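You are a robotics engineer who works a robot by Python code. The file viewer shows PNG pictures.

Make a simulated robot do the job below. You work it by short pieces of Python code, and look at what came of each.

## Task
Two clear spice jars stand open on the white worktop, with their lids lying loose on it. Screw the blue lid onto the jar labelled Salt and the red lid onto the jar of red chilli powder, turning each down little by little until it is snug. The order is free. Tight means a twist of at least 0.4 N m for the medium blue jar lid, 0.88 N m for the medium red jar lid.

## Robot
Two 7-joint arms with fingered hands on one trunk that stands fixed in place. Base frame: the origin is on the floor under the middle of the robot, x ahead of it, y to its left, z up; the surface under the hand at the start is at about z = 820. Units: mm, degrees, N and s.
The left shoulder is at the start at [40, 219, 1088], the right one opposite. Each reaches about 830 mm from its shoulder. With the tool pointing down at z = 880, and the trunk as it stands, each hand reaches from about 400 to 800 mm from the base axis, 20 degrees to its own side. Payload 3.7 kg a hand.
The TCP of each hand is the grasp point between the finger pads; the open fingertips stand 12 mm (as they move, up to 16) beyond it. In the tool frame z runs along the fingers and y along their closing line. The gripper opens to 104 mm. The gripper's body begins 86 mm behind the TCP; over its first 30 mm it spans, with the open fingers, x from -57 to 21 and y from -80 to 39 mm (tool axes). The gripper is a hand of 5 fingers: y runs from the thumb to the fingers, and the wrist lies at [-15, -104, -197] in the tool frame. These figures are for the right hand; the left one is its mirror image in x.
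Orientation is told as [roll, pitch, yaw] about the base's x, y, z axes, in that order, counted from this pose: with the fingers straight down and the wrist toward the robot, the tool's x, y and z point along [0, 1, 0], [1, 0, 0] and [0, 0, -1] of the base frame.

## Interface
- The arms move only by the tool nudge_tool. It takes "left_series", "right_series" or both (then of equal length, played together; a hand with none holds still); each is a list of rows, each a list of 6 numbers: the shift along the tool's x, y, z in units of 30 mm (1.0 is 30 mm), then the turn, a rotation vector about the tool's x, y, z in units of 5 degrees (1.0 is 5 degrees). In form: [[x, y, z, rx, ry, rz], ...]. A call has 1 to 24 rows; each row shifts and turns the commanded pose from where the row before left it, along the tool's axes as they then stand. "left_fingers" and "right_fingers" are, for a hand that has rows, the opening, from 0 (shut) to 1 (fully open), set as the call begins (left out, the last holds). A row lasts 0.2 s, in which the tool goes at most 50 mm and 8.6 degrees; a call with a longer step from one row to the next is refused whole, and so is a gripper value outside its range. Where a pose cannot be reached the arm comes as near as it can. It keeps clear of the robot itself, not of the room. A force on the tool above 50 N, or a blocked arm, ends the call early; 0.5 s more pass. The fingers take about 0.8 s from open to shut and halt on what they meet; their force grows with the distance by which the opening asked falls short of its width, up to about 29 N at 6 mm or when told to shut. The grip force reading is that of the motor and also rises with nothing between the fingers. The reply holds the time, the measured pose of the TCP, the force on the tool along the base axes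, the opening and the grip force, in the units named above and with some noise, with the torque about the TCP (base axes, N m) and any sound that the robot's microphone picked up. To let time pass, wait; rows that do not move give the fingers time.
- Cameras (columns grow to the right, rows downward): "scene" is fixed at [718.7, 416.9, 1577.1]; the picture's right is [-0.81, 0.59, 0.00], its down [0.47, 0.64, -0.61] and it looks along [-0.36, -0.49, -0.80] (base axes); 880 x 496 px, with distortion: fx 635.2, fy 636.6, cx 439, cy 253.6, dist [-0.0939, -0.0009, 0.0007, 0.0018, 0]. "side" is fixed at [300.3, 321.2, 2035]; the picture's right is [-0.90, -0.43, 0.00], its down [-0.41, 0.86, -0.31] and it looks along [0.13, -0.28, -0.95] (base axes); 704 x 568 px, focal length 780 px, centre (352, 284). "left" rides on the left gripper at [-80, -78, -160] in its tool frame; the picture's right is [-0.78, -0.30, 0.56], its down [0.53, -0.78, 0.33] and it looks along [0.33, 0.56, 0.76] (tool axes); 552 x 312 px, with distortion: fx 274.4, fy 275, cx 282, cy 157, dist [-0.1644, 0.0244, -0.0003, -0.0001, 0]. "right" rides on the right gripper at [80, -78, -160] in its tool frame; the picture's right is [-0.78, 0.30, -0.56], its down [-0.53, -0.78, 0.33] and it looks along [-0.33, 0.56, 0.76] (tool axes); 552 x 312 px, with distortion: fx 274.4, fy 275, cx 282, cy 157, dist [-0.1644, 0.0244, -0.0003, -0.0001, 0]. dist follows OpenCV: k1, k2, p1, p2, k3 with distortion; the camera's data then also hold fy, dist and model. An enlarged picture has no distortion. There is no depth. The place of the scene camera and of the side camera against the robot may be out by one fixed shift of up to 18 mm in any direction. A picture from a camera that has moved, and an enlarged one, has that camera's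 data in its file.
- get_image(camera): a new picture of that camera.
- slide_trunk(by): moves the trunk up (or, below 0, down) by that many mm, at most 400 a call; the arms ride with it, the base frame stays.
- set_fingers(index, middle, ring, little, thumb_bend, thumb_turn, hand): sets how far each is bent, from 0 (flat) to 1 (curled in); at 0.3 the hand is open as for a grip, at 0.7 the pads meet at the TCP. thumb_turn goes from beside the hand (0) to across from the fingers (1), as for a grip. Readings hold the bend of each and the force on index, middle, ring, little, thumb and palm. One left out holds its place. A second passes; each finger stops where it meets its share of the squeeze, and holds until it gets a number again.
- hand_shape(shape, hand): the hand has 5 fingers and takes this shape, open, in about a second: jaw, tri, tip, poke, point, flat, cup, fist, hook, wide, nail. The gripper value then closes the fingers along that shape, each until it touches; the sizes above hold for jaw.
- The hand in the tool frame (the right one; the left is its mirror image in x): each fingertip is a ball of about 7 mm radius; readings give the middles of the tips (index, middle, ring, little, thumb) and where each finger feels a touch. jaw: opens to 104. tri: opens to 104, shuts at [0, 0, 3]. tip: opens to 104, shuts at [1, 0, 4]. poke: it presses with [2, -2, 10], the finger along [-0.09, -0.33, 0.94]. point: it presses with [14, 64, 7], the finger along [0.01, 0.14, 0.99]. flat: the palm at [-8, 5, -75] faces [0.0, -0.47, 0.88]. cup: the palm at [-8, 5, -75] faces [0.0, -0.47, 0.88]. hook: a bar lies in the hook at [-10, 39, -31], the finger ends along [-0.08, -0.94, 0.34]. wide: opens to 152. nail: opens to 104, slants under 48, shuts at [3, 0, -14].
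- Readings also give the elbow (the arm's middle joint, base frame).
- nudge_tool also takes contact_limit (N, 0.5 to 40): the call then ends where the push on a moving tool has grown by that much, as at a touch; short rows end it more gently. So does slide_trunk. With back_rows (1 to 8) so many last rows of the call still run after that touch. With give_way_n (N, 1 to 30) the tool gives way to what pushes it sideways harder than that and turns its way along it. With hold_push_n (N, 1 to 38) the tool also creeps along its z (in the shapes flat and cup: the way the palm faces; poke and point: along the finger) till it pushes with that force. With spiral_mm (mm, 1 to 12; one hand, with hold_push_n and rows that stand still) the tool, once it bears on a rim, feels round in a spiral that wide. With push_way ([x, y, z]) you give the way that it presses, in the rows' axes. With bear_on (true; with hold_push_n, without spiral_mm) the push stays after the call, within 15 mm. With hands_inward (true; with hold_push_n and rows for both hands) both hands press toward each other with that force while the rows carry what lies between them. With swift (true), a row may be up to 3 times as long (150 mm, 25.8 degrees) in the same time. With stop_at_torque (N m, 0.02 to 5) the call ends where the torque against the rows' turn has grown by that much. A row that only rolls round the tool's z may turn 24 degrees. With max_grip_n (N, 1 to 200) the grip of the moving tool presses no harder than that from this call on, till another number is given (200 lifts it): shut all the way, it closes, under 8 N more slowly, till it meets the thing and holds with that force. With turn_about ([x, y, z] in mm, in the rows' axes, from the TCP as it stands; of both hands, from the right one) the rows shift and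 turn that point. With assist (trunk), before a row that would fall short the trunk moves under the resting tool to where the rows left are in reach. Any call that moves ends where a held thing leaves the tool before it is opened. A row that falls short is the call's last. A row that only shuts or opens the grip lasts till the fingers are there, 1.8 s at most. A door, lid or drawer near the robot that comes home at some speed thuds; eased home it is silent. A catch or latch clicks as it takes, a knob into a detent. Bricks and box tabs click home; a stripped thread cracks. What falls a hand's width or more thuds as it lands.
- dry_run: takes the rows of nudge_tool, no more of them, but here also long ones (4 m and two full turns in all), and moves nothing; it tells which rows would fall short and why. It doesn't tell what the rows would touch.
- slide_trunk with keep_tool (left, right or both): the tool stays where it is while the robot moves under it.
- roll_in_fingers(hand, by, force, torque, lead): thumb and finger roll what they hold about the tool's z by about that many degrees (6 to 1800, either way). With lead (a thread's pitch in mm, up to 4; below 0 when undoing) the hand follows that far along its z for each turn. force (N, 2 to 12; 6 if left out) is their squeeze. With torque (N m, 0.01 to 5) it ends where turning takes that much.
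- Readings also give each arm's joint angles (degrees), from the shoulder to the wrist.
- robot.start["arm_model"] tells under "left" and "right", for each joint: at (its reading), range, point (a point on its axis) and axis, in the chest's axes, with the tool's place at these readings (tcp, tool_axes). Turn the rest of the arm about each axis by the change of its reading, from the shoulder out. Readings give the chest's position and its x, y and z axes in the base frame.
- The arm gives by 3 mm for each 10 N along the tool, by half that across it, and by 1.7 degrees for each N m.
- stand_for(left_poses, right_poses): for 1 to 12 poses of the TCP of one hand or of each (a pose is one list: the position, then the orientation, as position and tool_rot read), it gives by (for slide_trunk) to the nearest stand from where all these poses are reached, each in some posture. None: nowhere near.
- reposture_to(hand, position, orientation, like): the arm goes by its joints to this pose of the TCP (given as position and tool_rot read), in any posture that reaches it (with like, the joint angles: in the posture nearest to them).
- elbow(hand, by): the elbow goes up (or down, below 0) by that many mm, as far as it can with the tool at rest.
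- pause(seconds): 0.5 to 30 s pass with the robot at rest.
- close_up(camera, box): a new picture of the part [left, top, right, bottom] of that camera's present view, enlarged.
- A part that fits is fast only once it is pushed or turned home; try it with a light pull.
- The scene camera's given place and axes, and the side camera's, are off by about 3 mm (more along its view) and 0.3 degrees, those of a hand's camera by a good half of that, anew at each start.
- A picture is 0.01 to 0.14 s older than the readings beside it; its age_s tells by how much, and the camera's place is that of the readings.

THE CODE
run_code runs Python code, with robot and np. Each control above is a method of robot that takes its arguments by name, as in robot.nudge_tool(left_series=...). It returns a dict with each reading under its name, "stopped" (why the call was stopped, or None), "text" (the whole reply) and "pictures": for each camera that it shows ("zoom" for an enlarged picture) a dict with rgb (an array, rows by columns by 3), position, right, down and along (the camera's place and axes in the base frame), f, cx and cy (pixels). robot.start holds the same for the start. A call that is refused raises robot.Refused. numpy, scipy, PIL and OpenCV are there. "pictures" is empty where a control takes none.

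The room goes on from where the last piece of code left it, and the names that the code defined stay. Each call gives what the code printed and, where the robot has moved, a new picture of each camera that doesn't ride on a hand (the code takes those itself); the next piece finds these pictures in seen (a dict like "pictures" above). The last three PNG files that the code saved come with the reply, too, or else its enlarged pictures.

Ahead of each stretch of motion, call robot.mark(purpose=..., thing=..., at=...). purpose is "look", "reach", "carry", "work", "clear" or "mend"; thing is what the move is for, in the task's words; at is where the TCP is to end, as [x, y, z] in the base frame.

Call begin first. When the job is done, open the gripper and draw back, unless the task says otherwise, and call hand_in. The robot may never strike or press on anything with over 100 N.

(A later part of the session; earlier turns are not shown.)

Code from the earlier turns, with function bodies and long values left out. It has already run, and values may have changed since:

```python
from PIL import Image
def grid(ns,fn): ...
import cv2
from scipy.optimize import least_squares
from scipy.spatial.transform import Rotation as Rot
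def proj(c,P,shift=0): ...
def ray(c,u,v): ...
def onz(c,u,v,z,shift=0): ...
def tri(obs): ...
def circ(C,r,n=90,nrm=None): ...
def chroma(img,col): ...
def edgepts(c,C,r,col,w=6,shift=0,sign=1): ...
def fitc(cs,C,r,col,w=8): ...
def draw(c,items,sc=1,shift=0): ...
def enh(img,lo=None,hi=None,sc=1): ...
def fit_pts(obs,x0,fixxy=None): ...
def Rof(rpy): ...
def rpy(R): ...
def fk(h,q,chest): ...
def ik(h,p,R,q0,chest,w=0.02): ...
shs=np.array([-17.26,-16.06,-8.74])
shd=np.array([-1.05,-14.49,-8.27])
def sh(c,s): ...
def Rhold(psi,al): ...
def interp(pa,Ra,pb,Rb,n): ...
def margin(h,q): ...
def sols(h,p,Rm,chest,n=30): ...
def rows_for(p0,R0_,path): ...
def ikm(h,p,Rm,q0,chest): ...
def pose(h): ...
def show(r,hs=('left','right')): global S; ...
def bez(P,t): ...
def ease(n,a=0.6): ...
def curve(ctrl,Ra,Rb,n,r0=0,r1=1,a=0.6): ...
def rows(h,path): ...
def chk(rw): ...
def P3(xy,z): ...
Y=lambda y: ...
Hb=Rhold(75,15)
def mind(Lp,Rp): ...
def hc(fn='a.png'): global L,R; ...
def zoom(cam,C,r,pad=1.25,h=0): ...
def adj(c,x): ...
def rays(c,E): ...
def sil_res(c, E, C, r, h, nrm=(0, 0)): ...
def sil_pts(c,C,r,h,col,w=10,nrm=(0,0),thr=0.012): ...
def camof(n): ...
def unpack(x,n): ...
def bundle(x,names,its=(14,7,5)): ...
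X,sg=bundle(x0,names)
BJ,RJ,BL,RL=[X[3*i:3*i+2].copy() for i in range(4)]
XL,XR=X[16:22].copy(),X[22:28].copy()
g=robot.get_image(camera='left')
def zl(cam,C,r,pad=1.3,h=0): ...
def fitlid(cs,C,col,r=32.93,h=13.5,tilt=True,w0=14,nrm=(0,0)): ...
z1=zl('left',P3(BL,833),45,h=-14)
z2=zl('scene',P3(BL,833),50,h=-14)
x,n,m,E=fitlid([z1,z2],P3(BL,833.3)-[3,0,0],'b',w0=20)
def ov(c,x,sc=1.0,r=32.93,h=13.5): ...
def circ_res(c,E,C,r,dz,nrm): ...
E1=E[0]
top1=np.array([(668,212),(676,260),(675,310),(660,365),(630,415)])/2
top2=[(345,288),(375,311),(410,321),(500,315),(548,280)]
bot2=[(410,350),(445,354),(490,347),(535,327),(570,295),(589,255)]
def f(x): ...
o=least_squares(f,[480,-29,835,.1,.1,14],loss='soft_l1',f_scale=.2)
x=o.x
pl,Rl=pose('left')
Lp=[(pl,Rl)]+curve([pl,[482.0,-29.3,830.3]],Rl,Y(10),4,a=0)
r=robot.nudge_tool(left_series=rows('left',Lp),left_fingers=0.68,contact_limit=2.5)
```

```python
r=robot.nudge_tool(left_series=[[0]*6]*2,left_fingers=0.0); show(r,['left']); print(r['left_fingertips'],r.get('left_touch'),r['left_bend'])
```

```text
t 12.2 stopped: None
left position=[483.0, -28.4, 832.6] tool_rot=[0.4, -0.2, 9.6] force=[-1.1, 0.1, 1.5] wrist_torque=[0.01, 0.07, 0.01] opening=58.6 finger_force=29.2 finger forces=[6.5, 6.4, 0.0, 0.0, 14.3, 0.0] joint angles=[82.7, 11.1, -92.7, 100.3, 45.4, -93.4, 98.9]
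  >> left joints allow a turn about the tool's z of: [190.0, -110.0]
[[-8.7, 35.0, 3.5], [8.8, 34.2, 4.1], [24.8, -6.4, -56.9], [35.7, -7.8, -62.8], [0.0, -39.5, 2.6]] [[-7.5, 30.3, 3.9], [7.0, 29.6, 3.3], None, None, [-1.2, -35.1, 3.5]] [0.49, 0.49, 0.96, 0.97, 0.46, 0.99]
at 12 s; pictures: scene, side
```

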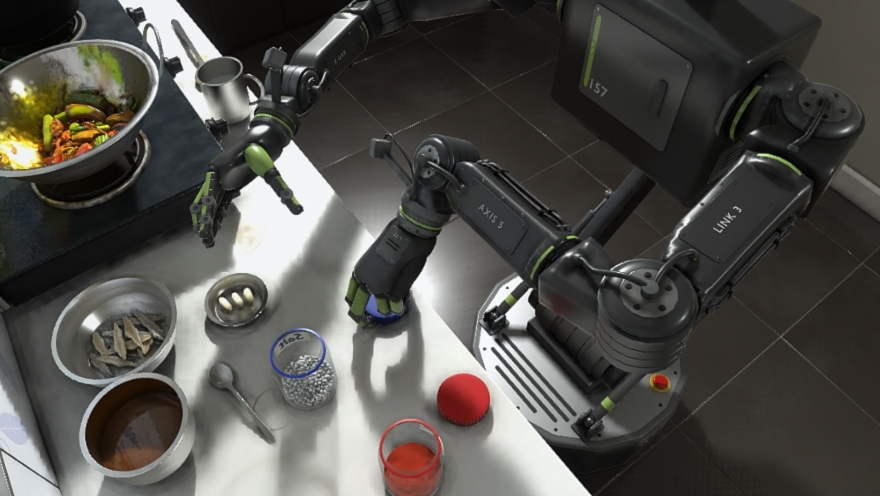

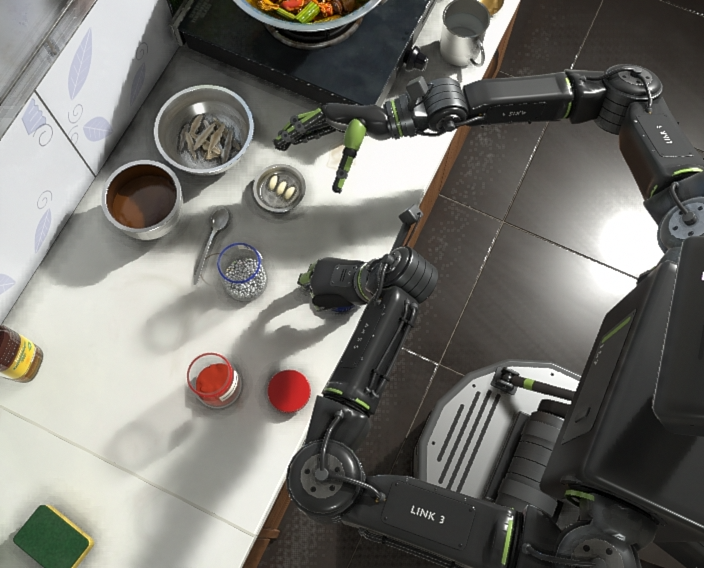

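```python
hc('c.png')
ZL0=zl('left',P3(BL,833),45,h=-14); POSE0=pose('left')
pl,Rl=pose('left'); pr,Rr=pose('right')
def holdp(J,H,z=875.):
    hd=H[:,2]*[1,1,0]; hd/=np.linalg.norm(hd); return P3(J,z)+2*hd+1.5*H[:,1],hd
Ph,hd=holdp(BJ,Hb)
off=np.array([-1.0,-2.0,0])
Lp=curve([pl,pl+[0,0,135],[540,-10,985],P3(BJ,952)-Y(45)@off],Rl,Y(45),13,r0=.1,a=0.8); Lp+=[Lp[-1]]*5
Rp=[(pr,Rr)]*5+curve([pr,Ph-hd*120+[0,0,25],Ph-hd*60,Ph],Rr,Hb,13,a=0.8)
print(mind(Lp,Rp)); lr,rr=rows('left',Lp),rows('right',Rp); print(chk(lr),chk(rr))
print(np.array([p for p,_ in Lp]).round()); print(np.array([p for p,_ in Rp]).round())
d=robot.dry_run(left_series=lr,right_series=rr); print(d['text'])
import os; os.remove('c.png')
```

```text
[126, 129, 125, 128, 137, 122, 106, 92, 80, 73, 70, 71, 74, 78, 83, 87, 82, 80]
(np.float64(24.7), np.float64(4.2)) (np.float64(21.8), np.float64(0.0))
[[483. -28. 844.]
 [484. -28. 863.]
 [487. -27. 887.]
 [493. -25. 911.]
 [502. -22. 932.]
 [515. -18. 949.]
 [531. -13. 960.]
 [550.  -6. 966.]
 [571.   0. 966.]
 [591.   7. 963.]
 [609.  13. 959.]
 [623.  18. 955.]
 [630.  20. 952.]
 [630.  20. 952.]
 [630.  20. 952.]
 [630.  20. 952.]
 [630.  20. 952.]
 [630.  20. 952.]]
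[[ 593. -158.  956.]
 [ 593. -158.  956.]
 [ 593. -158.  956.]
 [ 593. -158.  956.]
 [ 593. -158.  956.]
 [ 594. -153.  952.]
 [ 595. -143.  943.]
 [ 597. -130.  932.]
 [ 600. -114.  921.]
 [ 603.  -96.  909.]
 [ 607.  -77.  899.]
 [ 611.  -58.  890.]
 [ 616.  -40.  884.]
 [ 620.  -22.  879.]
 [ 624.   -7.  877.]
 [ 628.    5.  876.]
 [ 630.   15.  875.]
 [ 631.   20.  875.]]
every row is in reach
left fingertips at the last pose, as now bent (base frame): [[661.0, 40.0, 947.0], [647.0, 51.0, 947.0], [607.0, 34.0, 1008.0], [598.0, 41.0, 1014.0], [602.0, -7.0, 948.0]]
right fingertips at the last pose, as now bent (base frame): [[690.0, 9.0, 880.0], [690.0, 6.0, 863.0], [688.0, -2.0, 848.0], [680.0, -23.0, 838.0], [576.0, 37.0, 874.0]]
at 12 s; pictures: scene, side, 057_zoom.png
```

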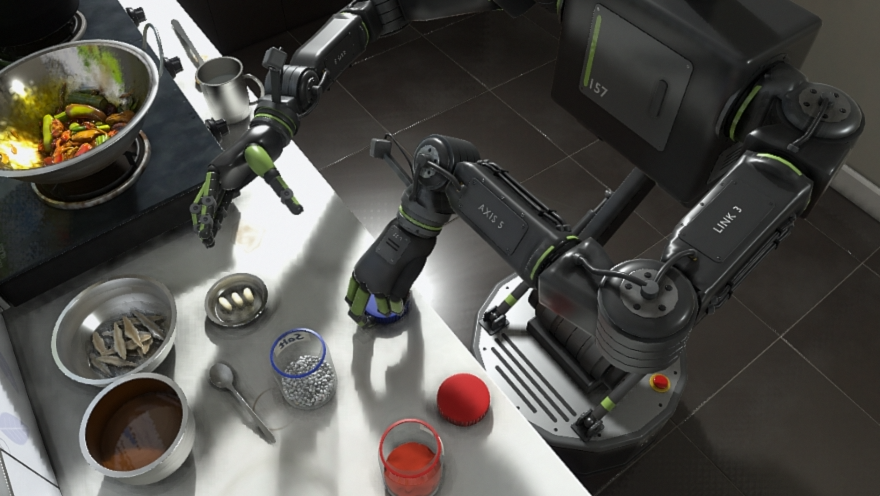

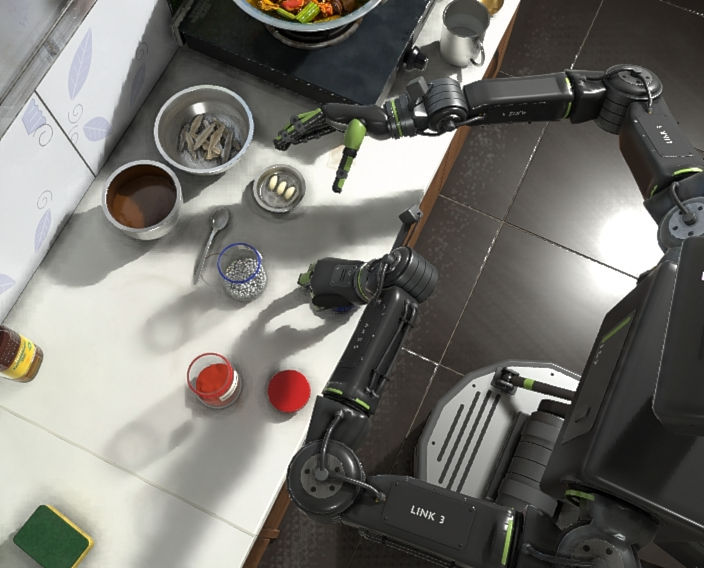

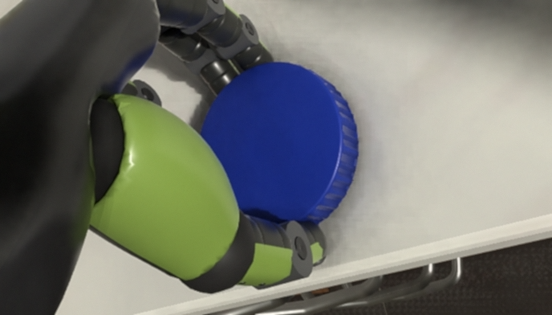

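```python
robot.mark(purpose='carry',thing='blue lid',at=[630,20,922])
r=robot.nudge_tool(left_series=lr,right_series=rr); show(r); print(r['left_fingertips'],r.get('left_touch'))
hc()
```

```text
t 16.4 stopped: None
left position=[629.2, 20.7, 950.9] tool_rot=[-0.5, 0.1, 45.1] force=[0.4, 0.6, -0.8] wrist_torque=[-0.01, 0.03, 0.0] opening=50.5 finger_force=28.4 finger forces=[14.4, 13.9, 0.1, 0.1, 28.7, 0.1] joint angles=[96.9, -2.7, -90.1, 51.1, 58.7, -98.1, 95.3]
right position=[633.1, 20.6, 876.6] tool_rot=[75.2, -0.1, -14.9] force=[-0.7, -0.9, -0.5] wrist_torque=[-0.05, -0.01, 0.0] opening=103.7 finger_force=0.0 finger forces=[0.1, 0.1, 0.0, 0.1, 0.1, 0.1] joint angles=[39.9, 19.5, -43.7, 84.2, -144.3, 23.9, -94.9]
  >> left joints allow a turn about the tool's z of: [130.0, -20.0]
  >> right joints allow a turn about the tool's z of: [130.0, -90.0]
[[-8.7, 35.0, 3.5], [8.8, 34.2, 4.1], [25.0, -3.8, -66.5], [37.2, -5.8, -71.3], [0.2, -37.9, 3.1]] [[-9.8, 31.0, 3.3], [8.2, 29.5, 3.5], None, None, [-0.4, -33.4, 2.8]]
at 16 s; pictures: scene, side, a.png
```

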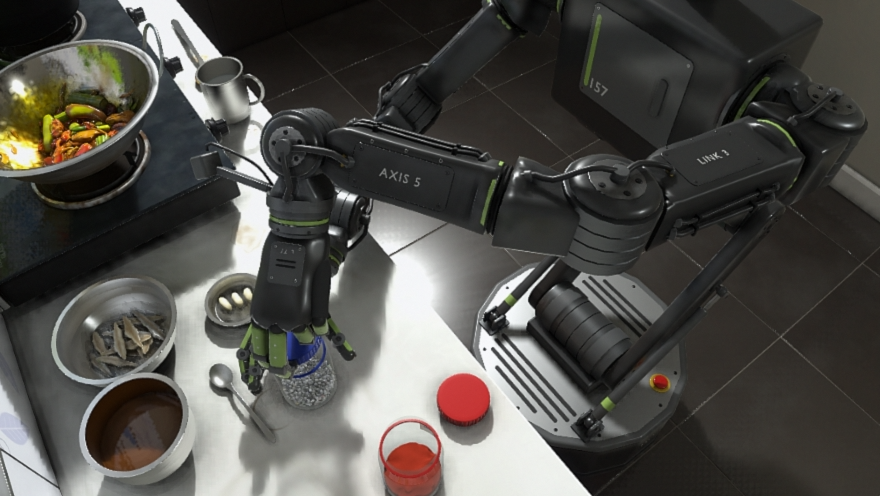

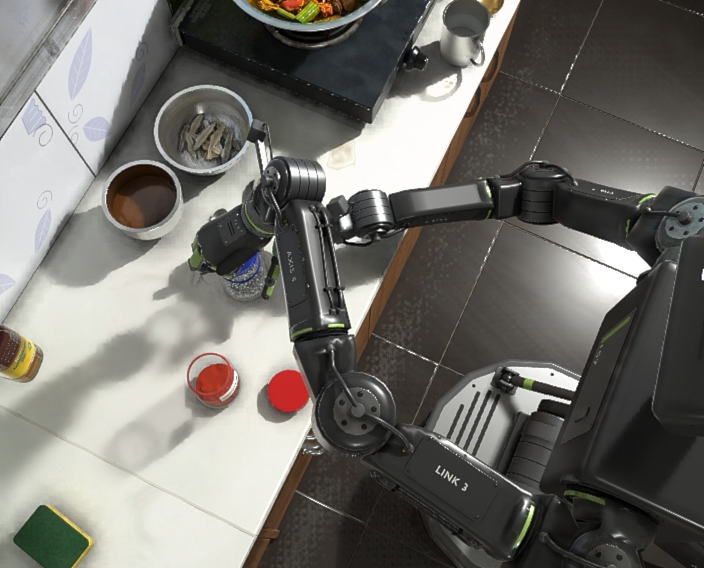

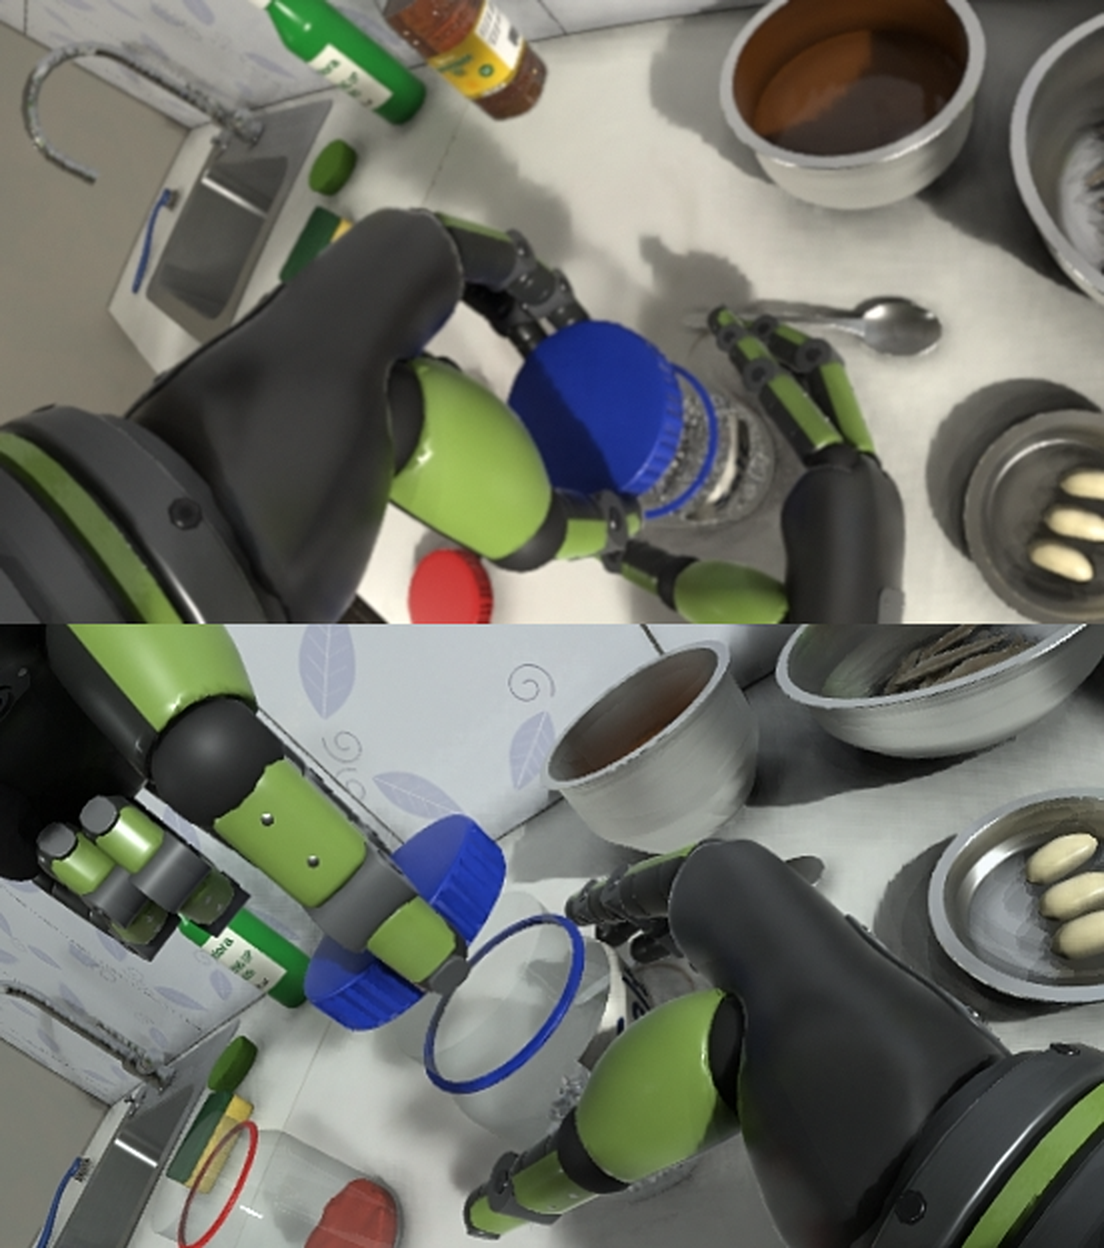

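```python
def fitring(cs,C,col,w0=14,tilt=False,zprior=None):
    x=np.r_[C,0,0]
    for w in (w0,7,4):
        E=[sil_pts(c,x[:3],32.83,1.44,col,w,x[3:]) for c in cs]
        f=lambda x:np.concatenate([sil_res(c,e,x[:3],32.83,1.44,x[3:]) for c,e in zip(cs,E)]+[x[3:]*(0.02 if tilt else 100)]+([[(x[2]-zprior)*2]] if zprior else []))
        o=least_squares(f,x+[0,0,0,1e-3,1e-3],loss='soft_l1',f_scale=.15); x=o.x
    return x,[len(e) for e in E],np.median(abs(o.fun)).round(2)
zr=zl('right',P3(BJ,905),38,1.15,h=48); z1=zl('left',P3(BJ,905),38,1.2,h=48)
xj=fitring([zr],P3(BJ,907.3),'b'); print(xj); xj=fitring([zr,z1],xj[0][:3],'b',7); print(xj)
pl,Rl=pose('left')
xl,n,m,E=fitlid([zr,z1],pl+Rl@[-1,-1.5,-1],'b'); print(xl,n,m, 'in tool',Rl.T@(xl[:3]-pl))
def both(c,xl,xj,sc=2):
    im=ov(c,xl,sc); d=dict(c); 
    for P,col in [(circ(xj[:3],32.83,60),(255,0,255)),(circ(xj[:3]+[0,0,14],29.8,60),(255,0,0))]:
        for u,v in proj(c,P): cv2.circle(im,(int(u*sc),int(v*sc)),1,col,-1)
    return im
Image.fromarray(np.vstack([both(zr,xl,xj[0]),both(z1,xl,xj[0])])).save('a.png')
```

```text
(array([628.86,  16.34, 908.24,  -0.  ,   0.  ]), [84], np.float64(0.01))
(array([629.45,  17.18, 907.63,   0.  ,  -0.  ]), [84, 26], np.float64(0.16))
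[629.88  18.53 954.18   0.75  -0.68] [63, 52] 0.19 in tool [-2.04 -1.07 -3.26]
at 16 s; pictures: a.png
```

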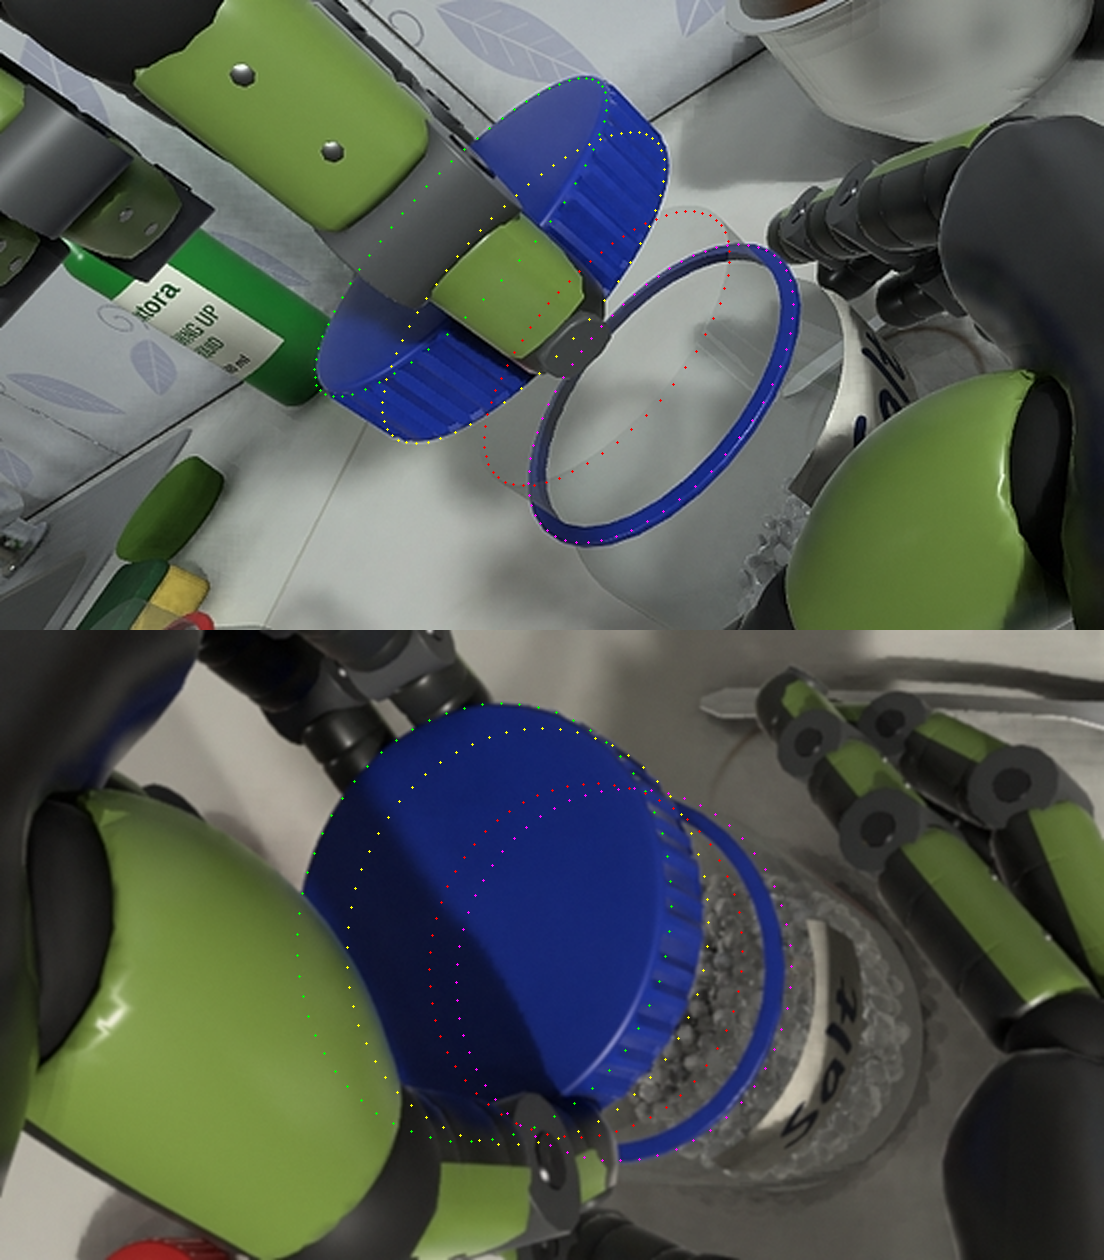

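```python
robot.mark(purpose='reach',thing='jar labelled Salt',at=[631,19,875])
pr,Rr=pose('right'); Ph,hd=holdp(np.array([629.2,17.2]),Hb)
r=robot.nudge_tool(right_series=rows('right',[(Ph,Rr)]*7),right_fingers=0.0); show(r); print(r['right_fingertips'],r.get('right_touch'))
hc('b.png')
zr=zl('right',P3(BJ,905),38,1.15,h=48); z1=zl('left',P3(BJ,905),38,1.2,h=48)
xj=fitring([zr],P3(BJ,907.3),'b',tilt=True,w0=20); print(xj)
xj=fitring([zr],xj[0][:3],'b'); print(xj)
pl,Rl=pose('left')
xl,n,m,E=fitlid([zr],pl+Rl@[-1,-1.5,-3],'b'); print(xl,n,m, 'in tool',Rl.T@(xl[:3]-pl))
Image.fromarray(np.vstack([both(zr,xl,xj[0]),both(z1,xl,xj[0])])).save('a.png')
```

```text
t 18.7 stopped: None
left position=[629.1, 20.7, 950.8] tool_rot=[-0.5, 0.3, 45.1] force=[0.2, 0.0, -0.2] wrist_torque=[0.01, 0.01, 0.02] opening=50.5 finger_force=29.0 finger forces=[15.0, 13.7, 0.0, 0.0, 28.7, 0.0] joint angles=[96.9, -2.7, -90.1, 51.0, 58.7, -98.1, 95.3]
right position=[631.4, 19.3, 874.8] tool_rot=[75.2, -0.2, -14.8] force=[0.2, -0.5, 2.0] wrist_torque=[-0.06, 0.0, -0.01] opening=57.4 finger_force=29.0 finger forces=[15.2, 8.2, 4.1, 0.0, 28.0, 0.0] joint angles=[39.6, 19.9, -43.8, 84.5, -144.2, 23.6, -95.0]
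  >> right joints allow a turn about the tool's z of: [130.0, -90.0]
[[6.0, 39.3, 3.6], [-11.6, 39.2, 4.2], [-28.3, 38.5, 0.1], [-41.6, 34.9, -12.5], [2.6, -38.9, 3.4]] [[4.7, 36.3, 2.4], [-10.7, 34.4, 4.5], [-28.0, 32.8, 0.7], None, [1.0, -33.7, 2.2]]
(array([631.23,  15.61, 909.52,   1.38,   1.13]), [84], np.float64(0.02))
(array([631.7 ,  15.98, 908.99,   0.  ,   0.  ]), [84], np.float64(0.3))
[629.31  17.76 955.17   0.34  -0.33] [72] 0.08 in tool [-2.26 -1.95 -4.34]
at 19 s; pictures: scene, side, b.png, a.png
```

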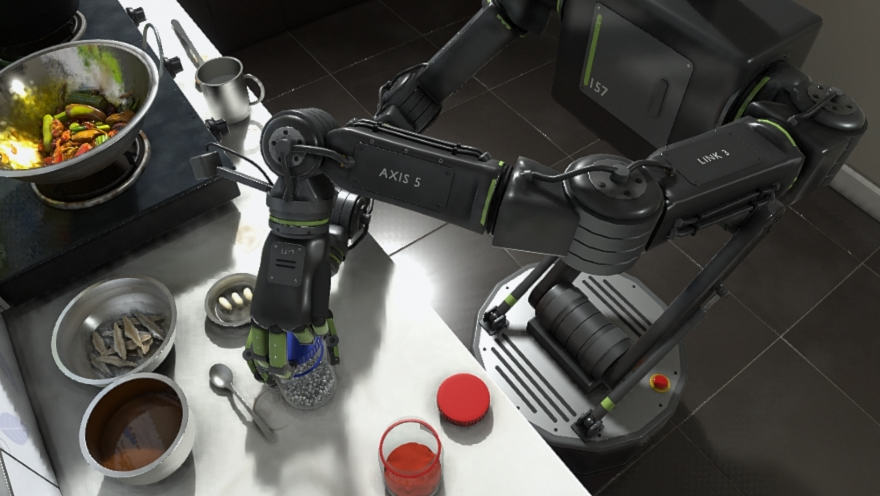

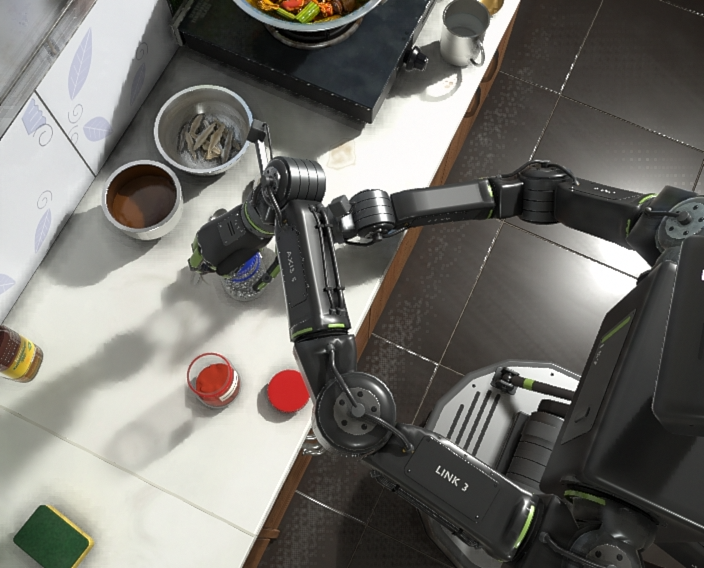

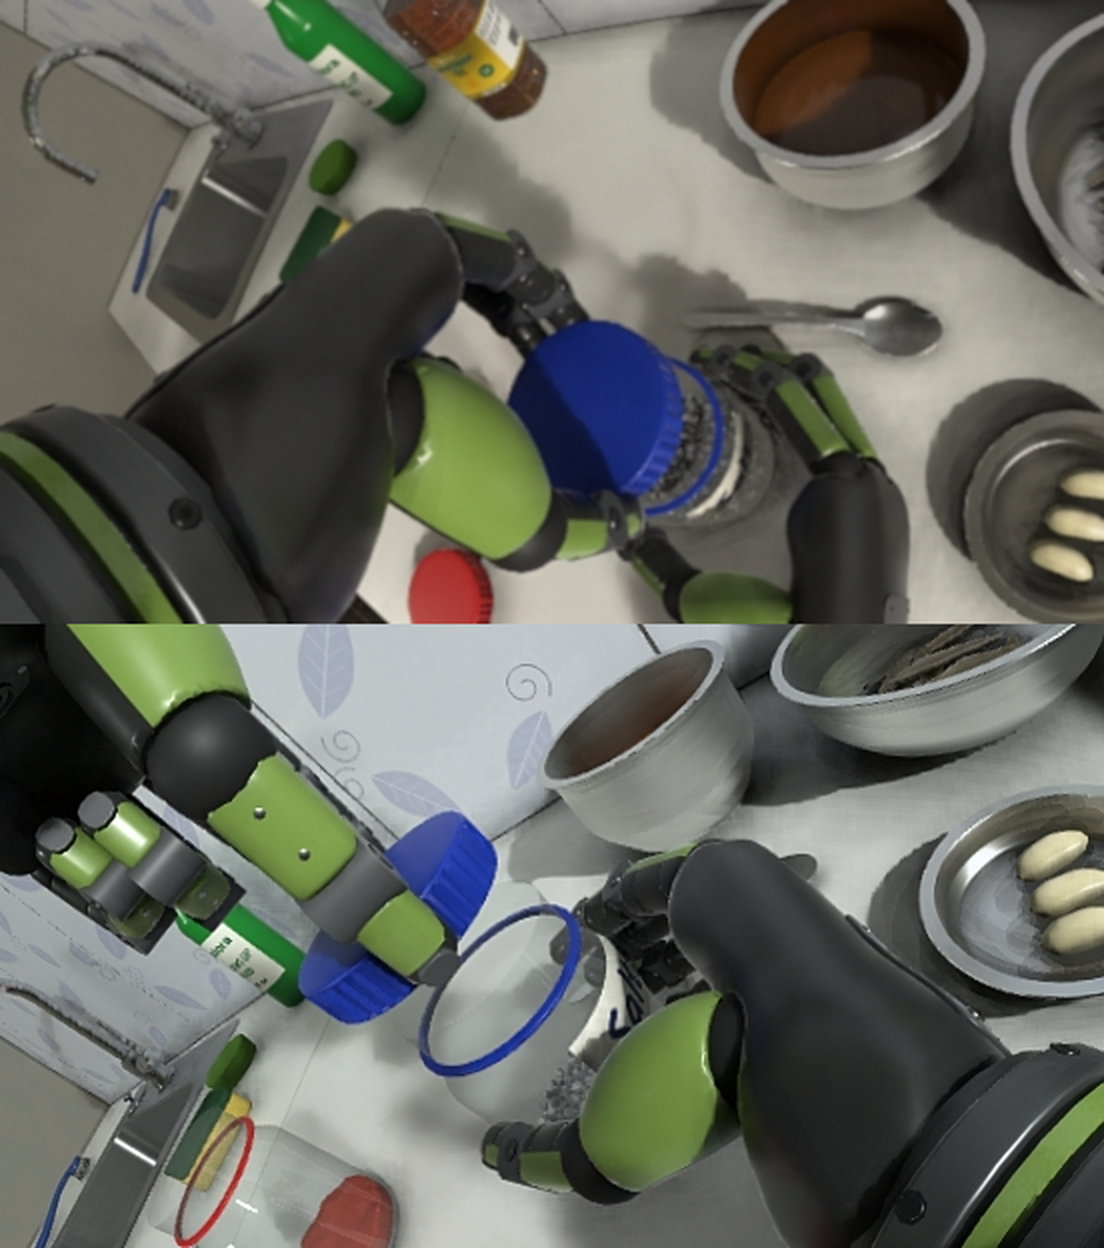

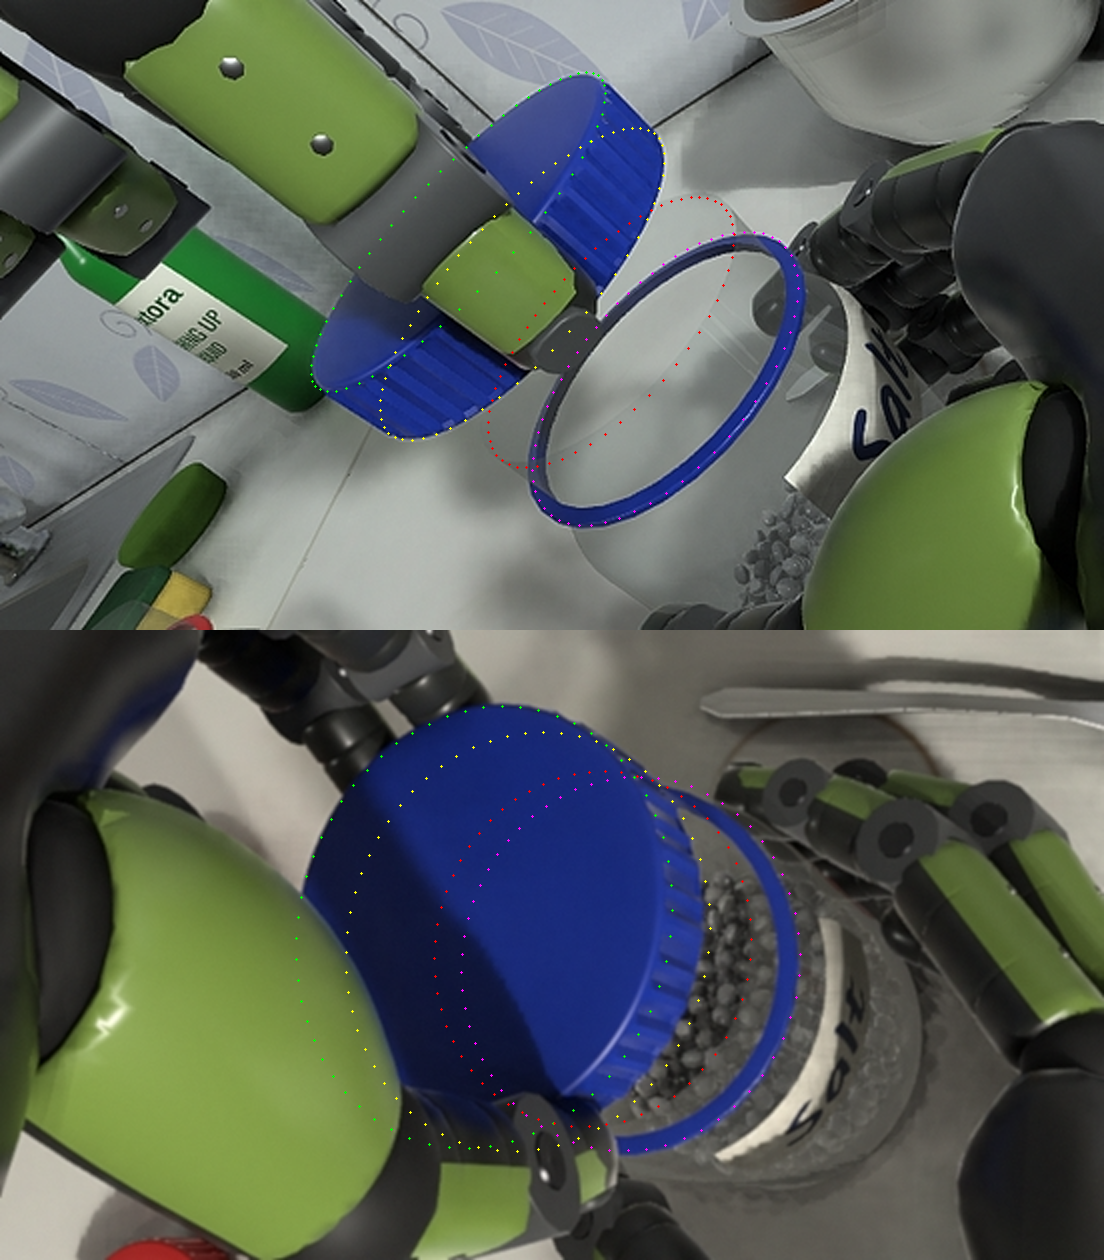

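```python
robot.mark(purpose='carry',thing='blue lid',at=[629,20,922])
pr,Rr=pose('right'); pl,Rl=pose('left')
Q=Rot.from_rotvec(np.radians([-1.38,-1.13,0])).as_matrix(); piv=np.array([629.5+22,17.7-27,820.5])
Rp=curve([pr,piv+Q@(pr-piv)],Rr,Q@Rr,4)
Lp=curve([pl,pl+[0.2,0,-15]],Rl,Rl,4)
r=robot.nudge_tool(left_series=rows('left',Lp),right_series=rows('right',Rp)); show(r)
def meas(col,J,zj=908,tip=[-2,-2,-4],fn='a.png'):
    global zr,z1,xj,xl
    hc('h.png'); os.remove('h.png')
    pl,Rl=pose('left'); hh=pl[2]+4-905
    zr=zl('right',P3(J,905),38,1.1,h=hh); z1=zl('left',P3(J,905),38,1.2,h=hh)
    xj=fitring([zr],P3(J,zj),col,tilt=True,w0=14); print('ring',xj); xj=xj[0]
    xl,n,m,E=fitlid([zr],pl+Rl@tip,col); print('lid',xl,n,m, 'in tool',Rl.T@(xl[:3]-pl))
    Image.fromarray(np.vstack([both(zr,xl,xj),both(z1,xl,xj)])).save(fn)
meas('b',[629.5,17.5])
```

```text
t 19.9 stopped: None
left position=[630.4, 21.3, 937.5] tool_rot=[-0.5, 0.2, 45.1] force=[-0.6, 0.3, 0.3] wrist_torque=[-0.03, 0.04, -0.01] opening=50.3 finger_force=29.2 finger forces=[15.3, 13.9, 0.0, 0.0, 28.6, 0.1] joint angles=[95.4, -2.5, -90.5, 51.4, 57.9, -97.2, 96.1]
right position=[629.9, 19.1, 873.5] tool_rot=[74.0, -1.6, -14.8] force=[-0.9, 0.8, 3.2] wrist_torque=[0.0, 0.02, 0.02] opening=56.4 finger_force=29.5 finger forces=[14.7, 8.2, 4.4, 0.1, 28.4, 0.0] joint angles=[39.6, 19.8, -43.9, 84.7, -145.6, 24.1, -95.4]
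  >> left joints allow a turn about the tool's z of: [130.0, -20.0]
  >> right joints allow a turn about the tool's z of: [130.0, -90.0]
ring (array([629.22,  16.21, 908.6 ,   0.01,  -0.02]), [60], np.float64(0.02))
lid [629.4   17.99 940.3   -0.36  -0.42] [75] 0.07 in tool [-1.65 -3.06 -2.78]
at 20 s; pictures: scene, side, a.png
```

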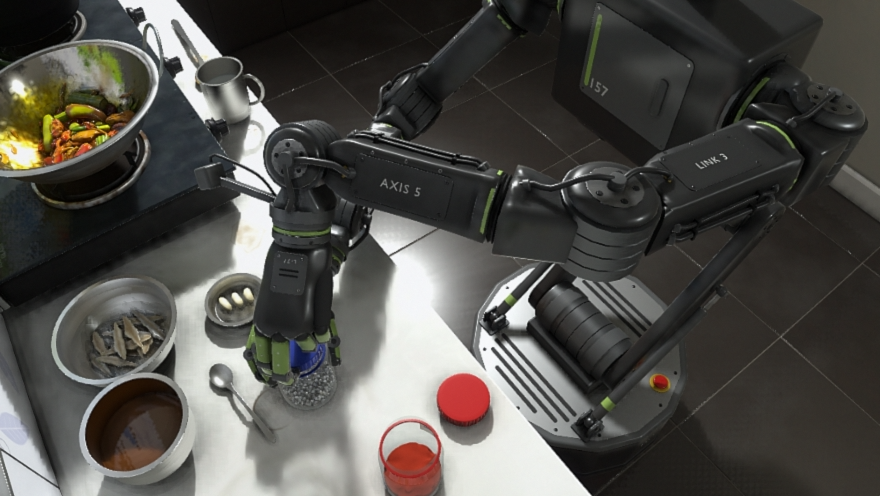

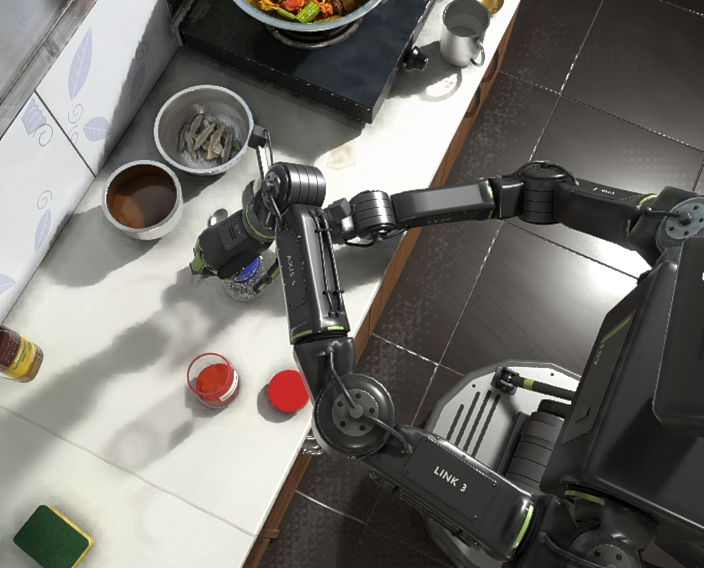

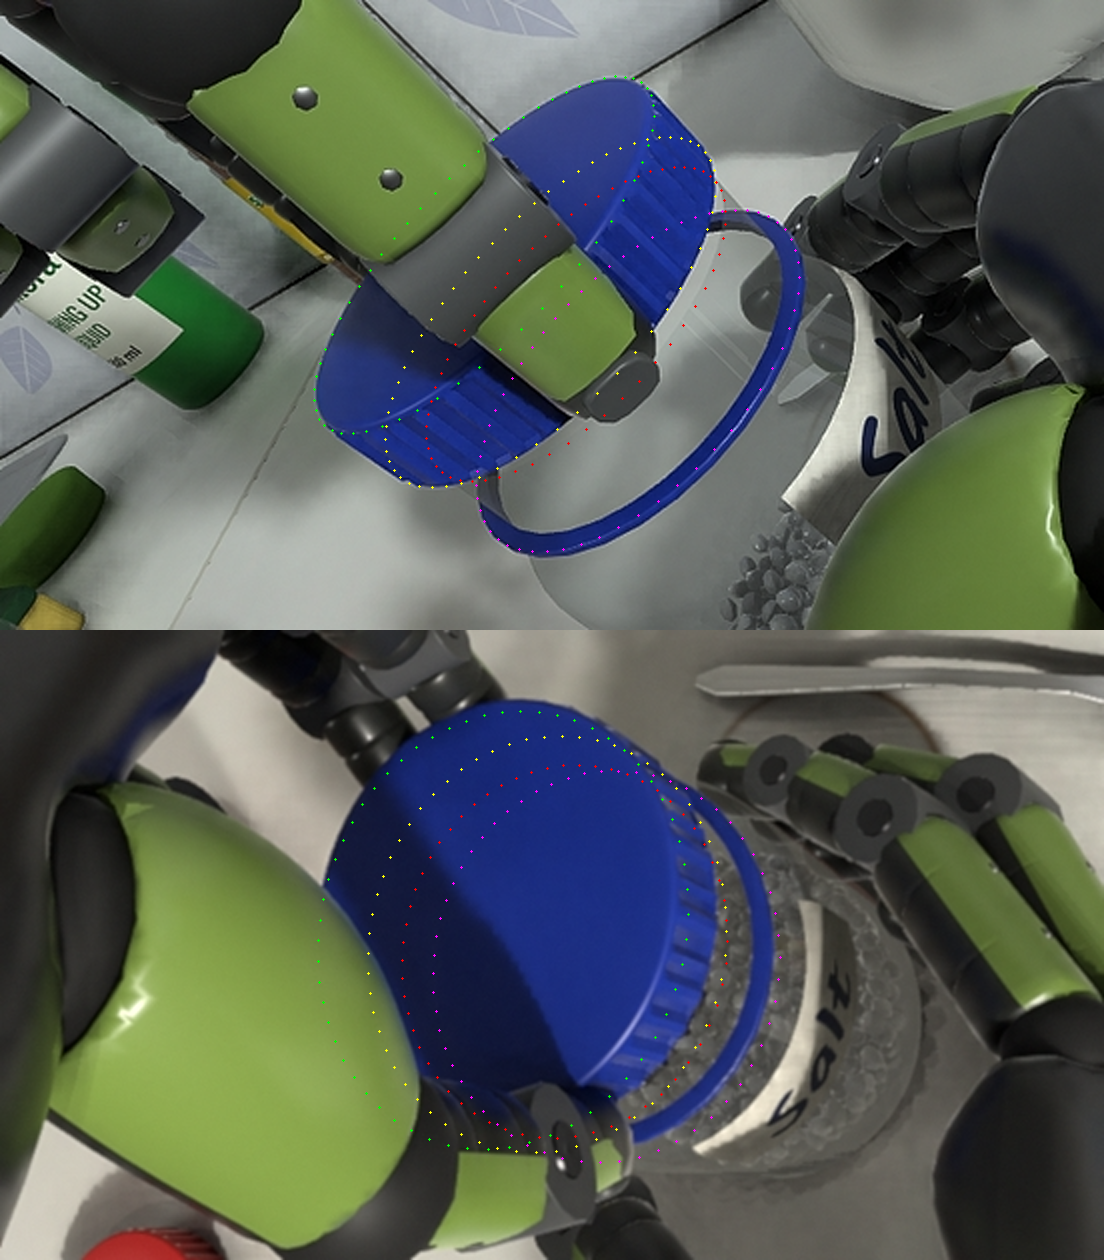

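```python
def rel(col):
    ErJ=sil_pts(zr,xj[:3],32.83,1.44,col,4,xj[3:]); ErL=sil_pts(zr,xl[:3],32.93,13.5,col,4,xl[3:])
    x=np.r_[xl,xj,0,0,0]
    for w in (10,6,4):
        c=sh(z1,x[10:13])
        ElL=sil_pts(c,x[:3],32.93,13.5,col,w,x[3:5]); ElJ=sil_pts(c,x[5:8],32.83,1.44,col,w,x[8:10])
        # keep only points not claimed by the other body
        ElJ=ElJ[sil_res(c,ElJ,x[:3],32.93,13.5,x[3:5])>2.5]; ElL=ElL[sil_res(c,ElL,x[5:8],32.83,1.44,x[8:10])>1.5] if False else ElL
        def f(x):
            c=sh(z1,x[10:13])
            return np.concatenate([sil_res(zr,ErL,x[:3],32.93,13.5,x[3:5]),sil_res(zr,ErJ,x[5:8],32.83,1.44,x[8:10]),sil_res(c,ElL,x[:3],32.93,13.5,x[3:5]),sil_res(c,ElJ,x[5:8],32.83,1.44,x[8:10]),x[10:13]*.05])
        o=least_squares(f,x+1e-3,loss='soft_l1',f_scale=.15); x=o.x
    print('lid',x[:5],'ring',x[5:10],'leftcam shift',x[10:],len(ElL),len(ElJ),np.median(abs(o.fun)).round(2)); print('lid-ring',x[:3]-x[5:8])
    return x
x=rel('b')
Image.fromarray(both(sh(z1,x[10:]),x[:5],x[5:10])).save('a.png')
```

```text
lid [629.9   18.42 940.02  -0.17  -0.62] ring [628.8   15.87 908.97  -0.01   0.02] leftcam shift [-1.62 -3.08  2.46] 61 38 0.07
lid-ring [ 1.1   2.56 31.04]
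at 20 s; pictures: a.png
```

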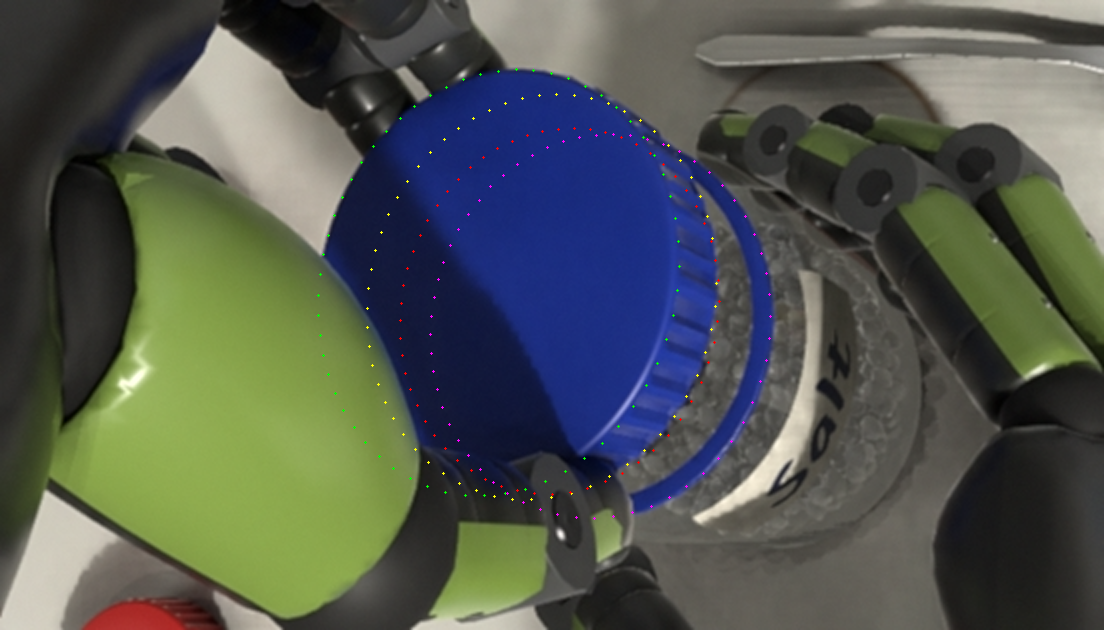

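```python
pl,Rl=pose('left')
Rt=Y(45.1)
p1=pl+[-0.9,-2.3,-1]
Lp=[(p1,Rt),(p1+[0,0,-1.5],Rt)]+[(p1+[0,0,-1.5-2*i],Rt) for i in range(1,8)]
r=robot.nudge_tool(left_series=rows('left',Lp),contact_limit=4); show(r); print(r['left_fingertips'],r.get('left_touch'))
meas('b',[629.2,16.2])
```

```text
t 22.2 stopped: stopped in row 9 (left hand): the force on the tool changed by as much as was asked; the commanded pose now lies on the row's line, as far along as the tool got
left position=[629.9, 19.2, 926.3] tool_rot=[0.0, -0.1, 45.1] force=[-0.6, -0.1, 0.8] wrist_torque=[0.04, -0.06, 0.04] opening=50.2 finger_force=28.6 finger forces=[15.2, 13.9, 0.0, 0.0, 28.7, 0.0] joint angles=[94.3, -3.3, -90.8, 50.8, 57.1, -97.1, 96.4]
right position=[630.1, 18.9, 873.6] tool_rot=[73.8, -1.1, -14.7] force=[0.9, 1.0, 2.5] wrist_torque=[0.03, 0.17, -0.02] opening=55.8 finger_force=29.3 finger forces=[14.5, 8.8, 4.9, 0.0, 28.9, 0.0] joint angles=[39.7, 19.8, -43.9, 84.8, -145.5, 24.6, -95.3]
  >> left joints allow a turn about the tool's z of: [130.0, -20.0]
  >> stopped in row 9 (left hand): the force on the tool changed by as much as was asked; the commanded pose now lies on the row's line, as far along as the tool got
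[[-9.5, 33.7, 4.0], [8.8, 34.2, 4.1], [25.0, -3.8, -66.5], [37.2, -5.8, -71.3], [0.2, -37.9, 3.1]] [[-8.1, 30.7, 3.7], [8.2, 30.3, 3.5], None, None, [0.4, -33.6, 2.9]]
ring (array([629.65,  16.2 , 908.92,   0.34,  -0.62]), [54], np.float64(0.05))
lid [628.96  15.6  929.55   0.25  -0.38] [69] 0.07 in tool [-1.88 -3.2  -3.26]
at 22 s; pictures: scene, side, a.png
```

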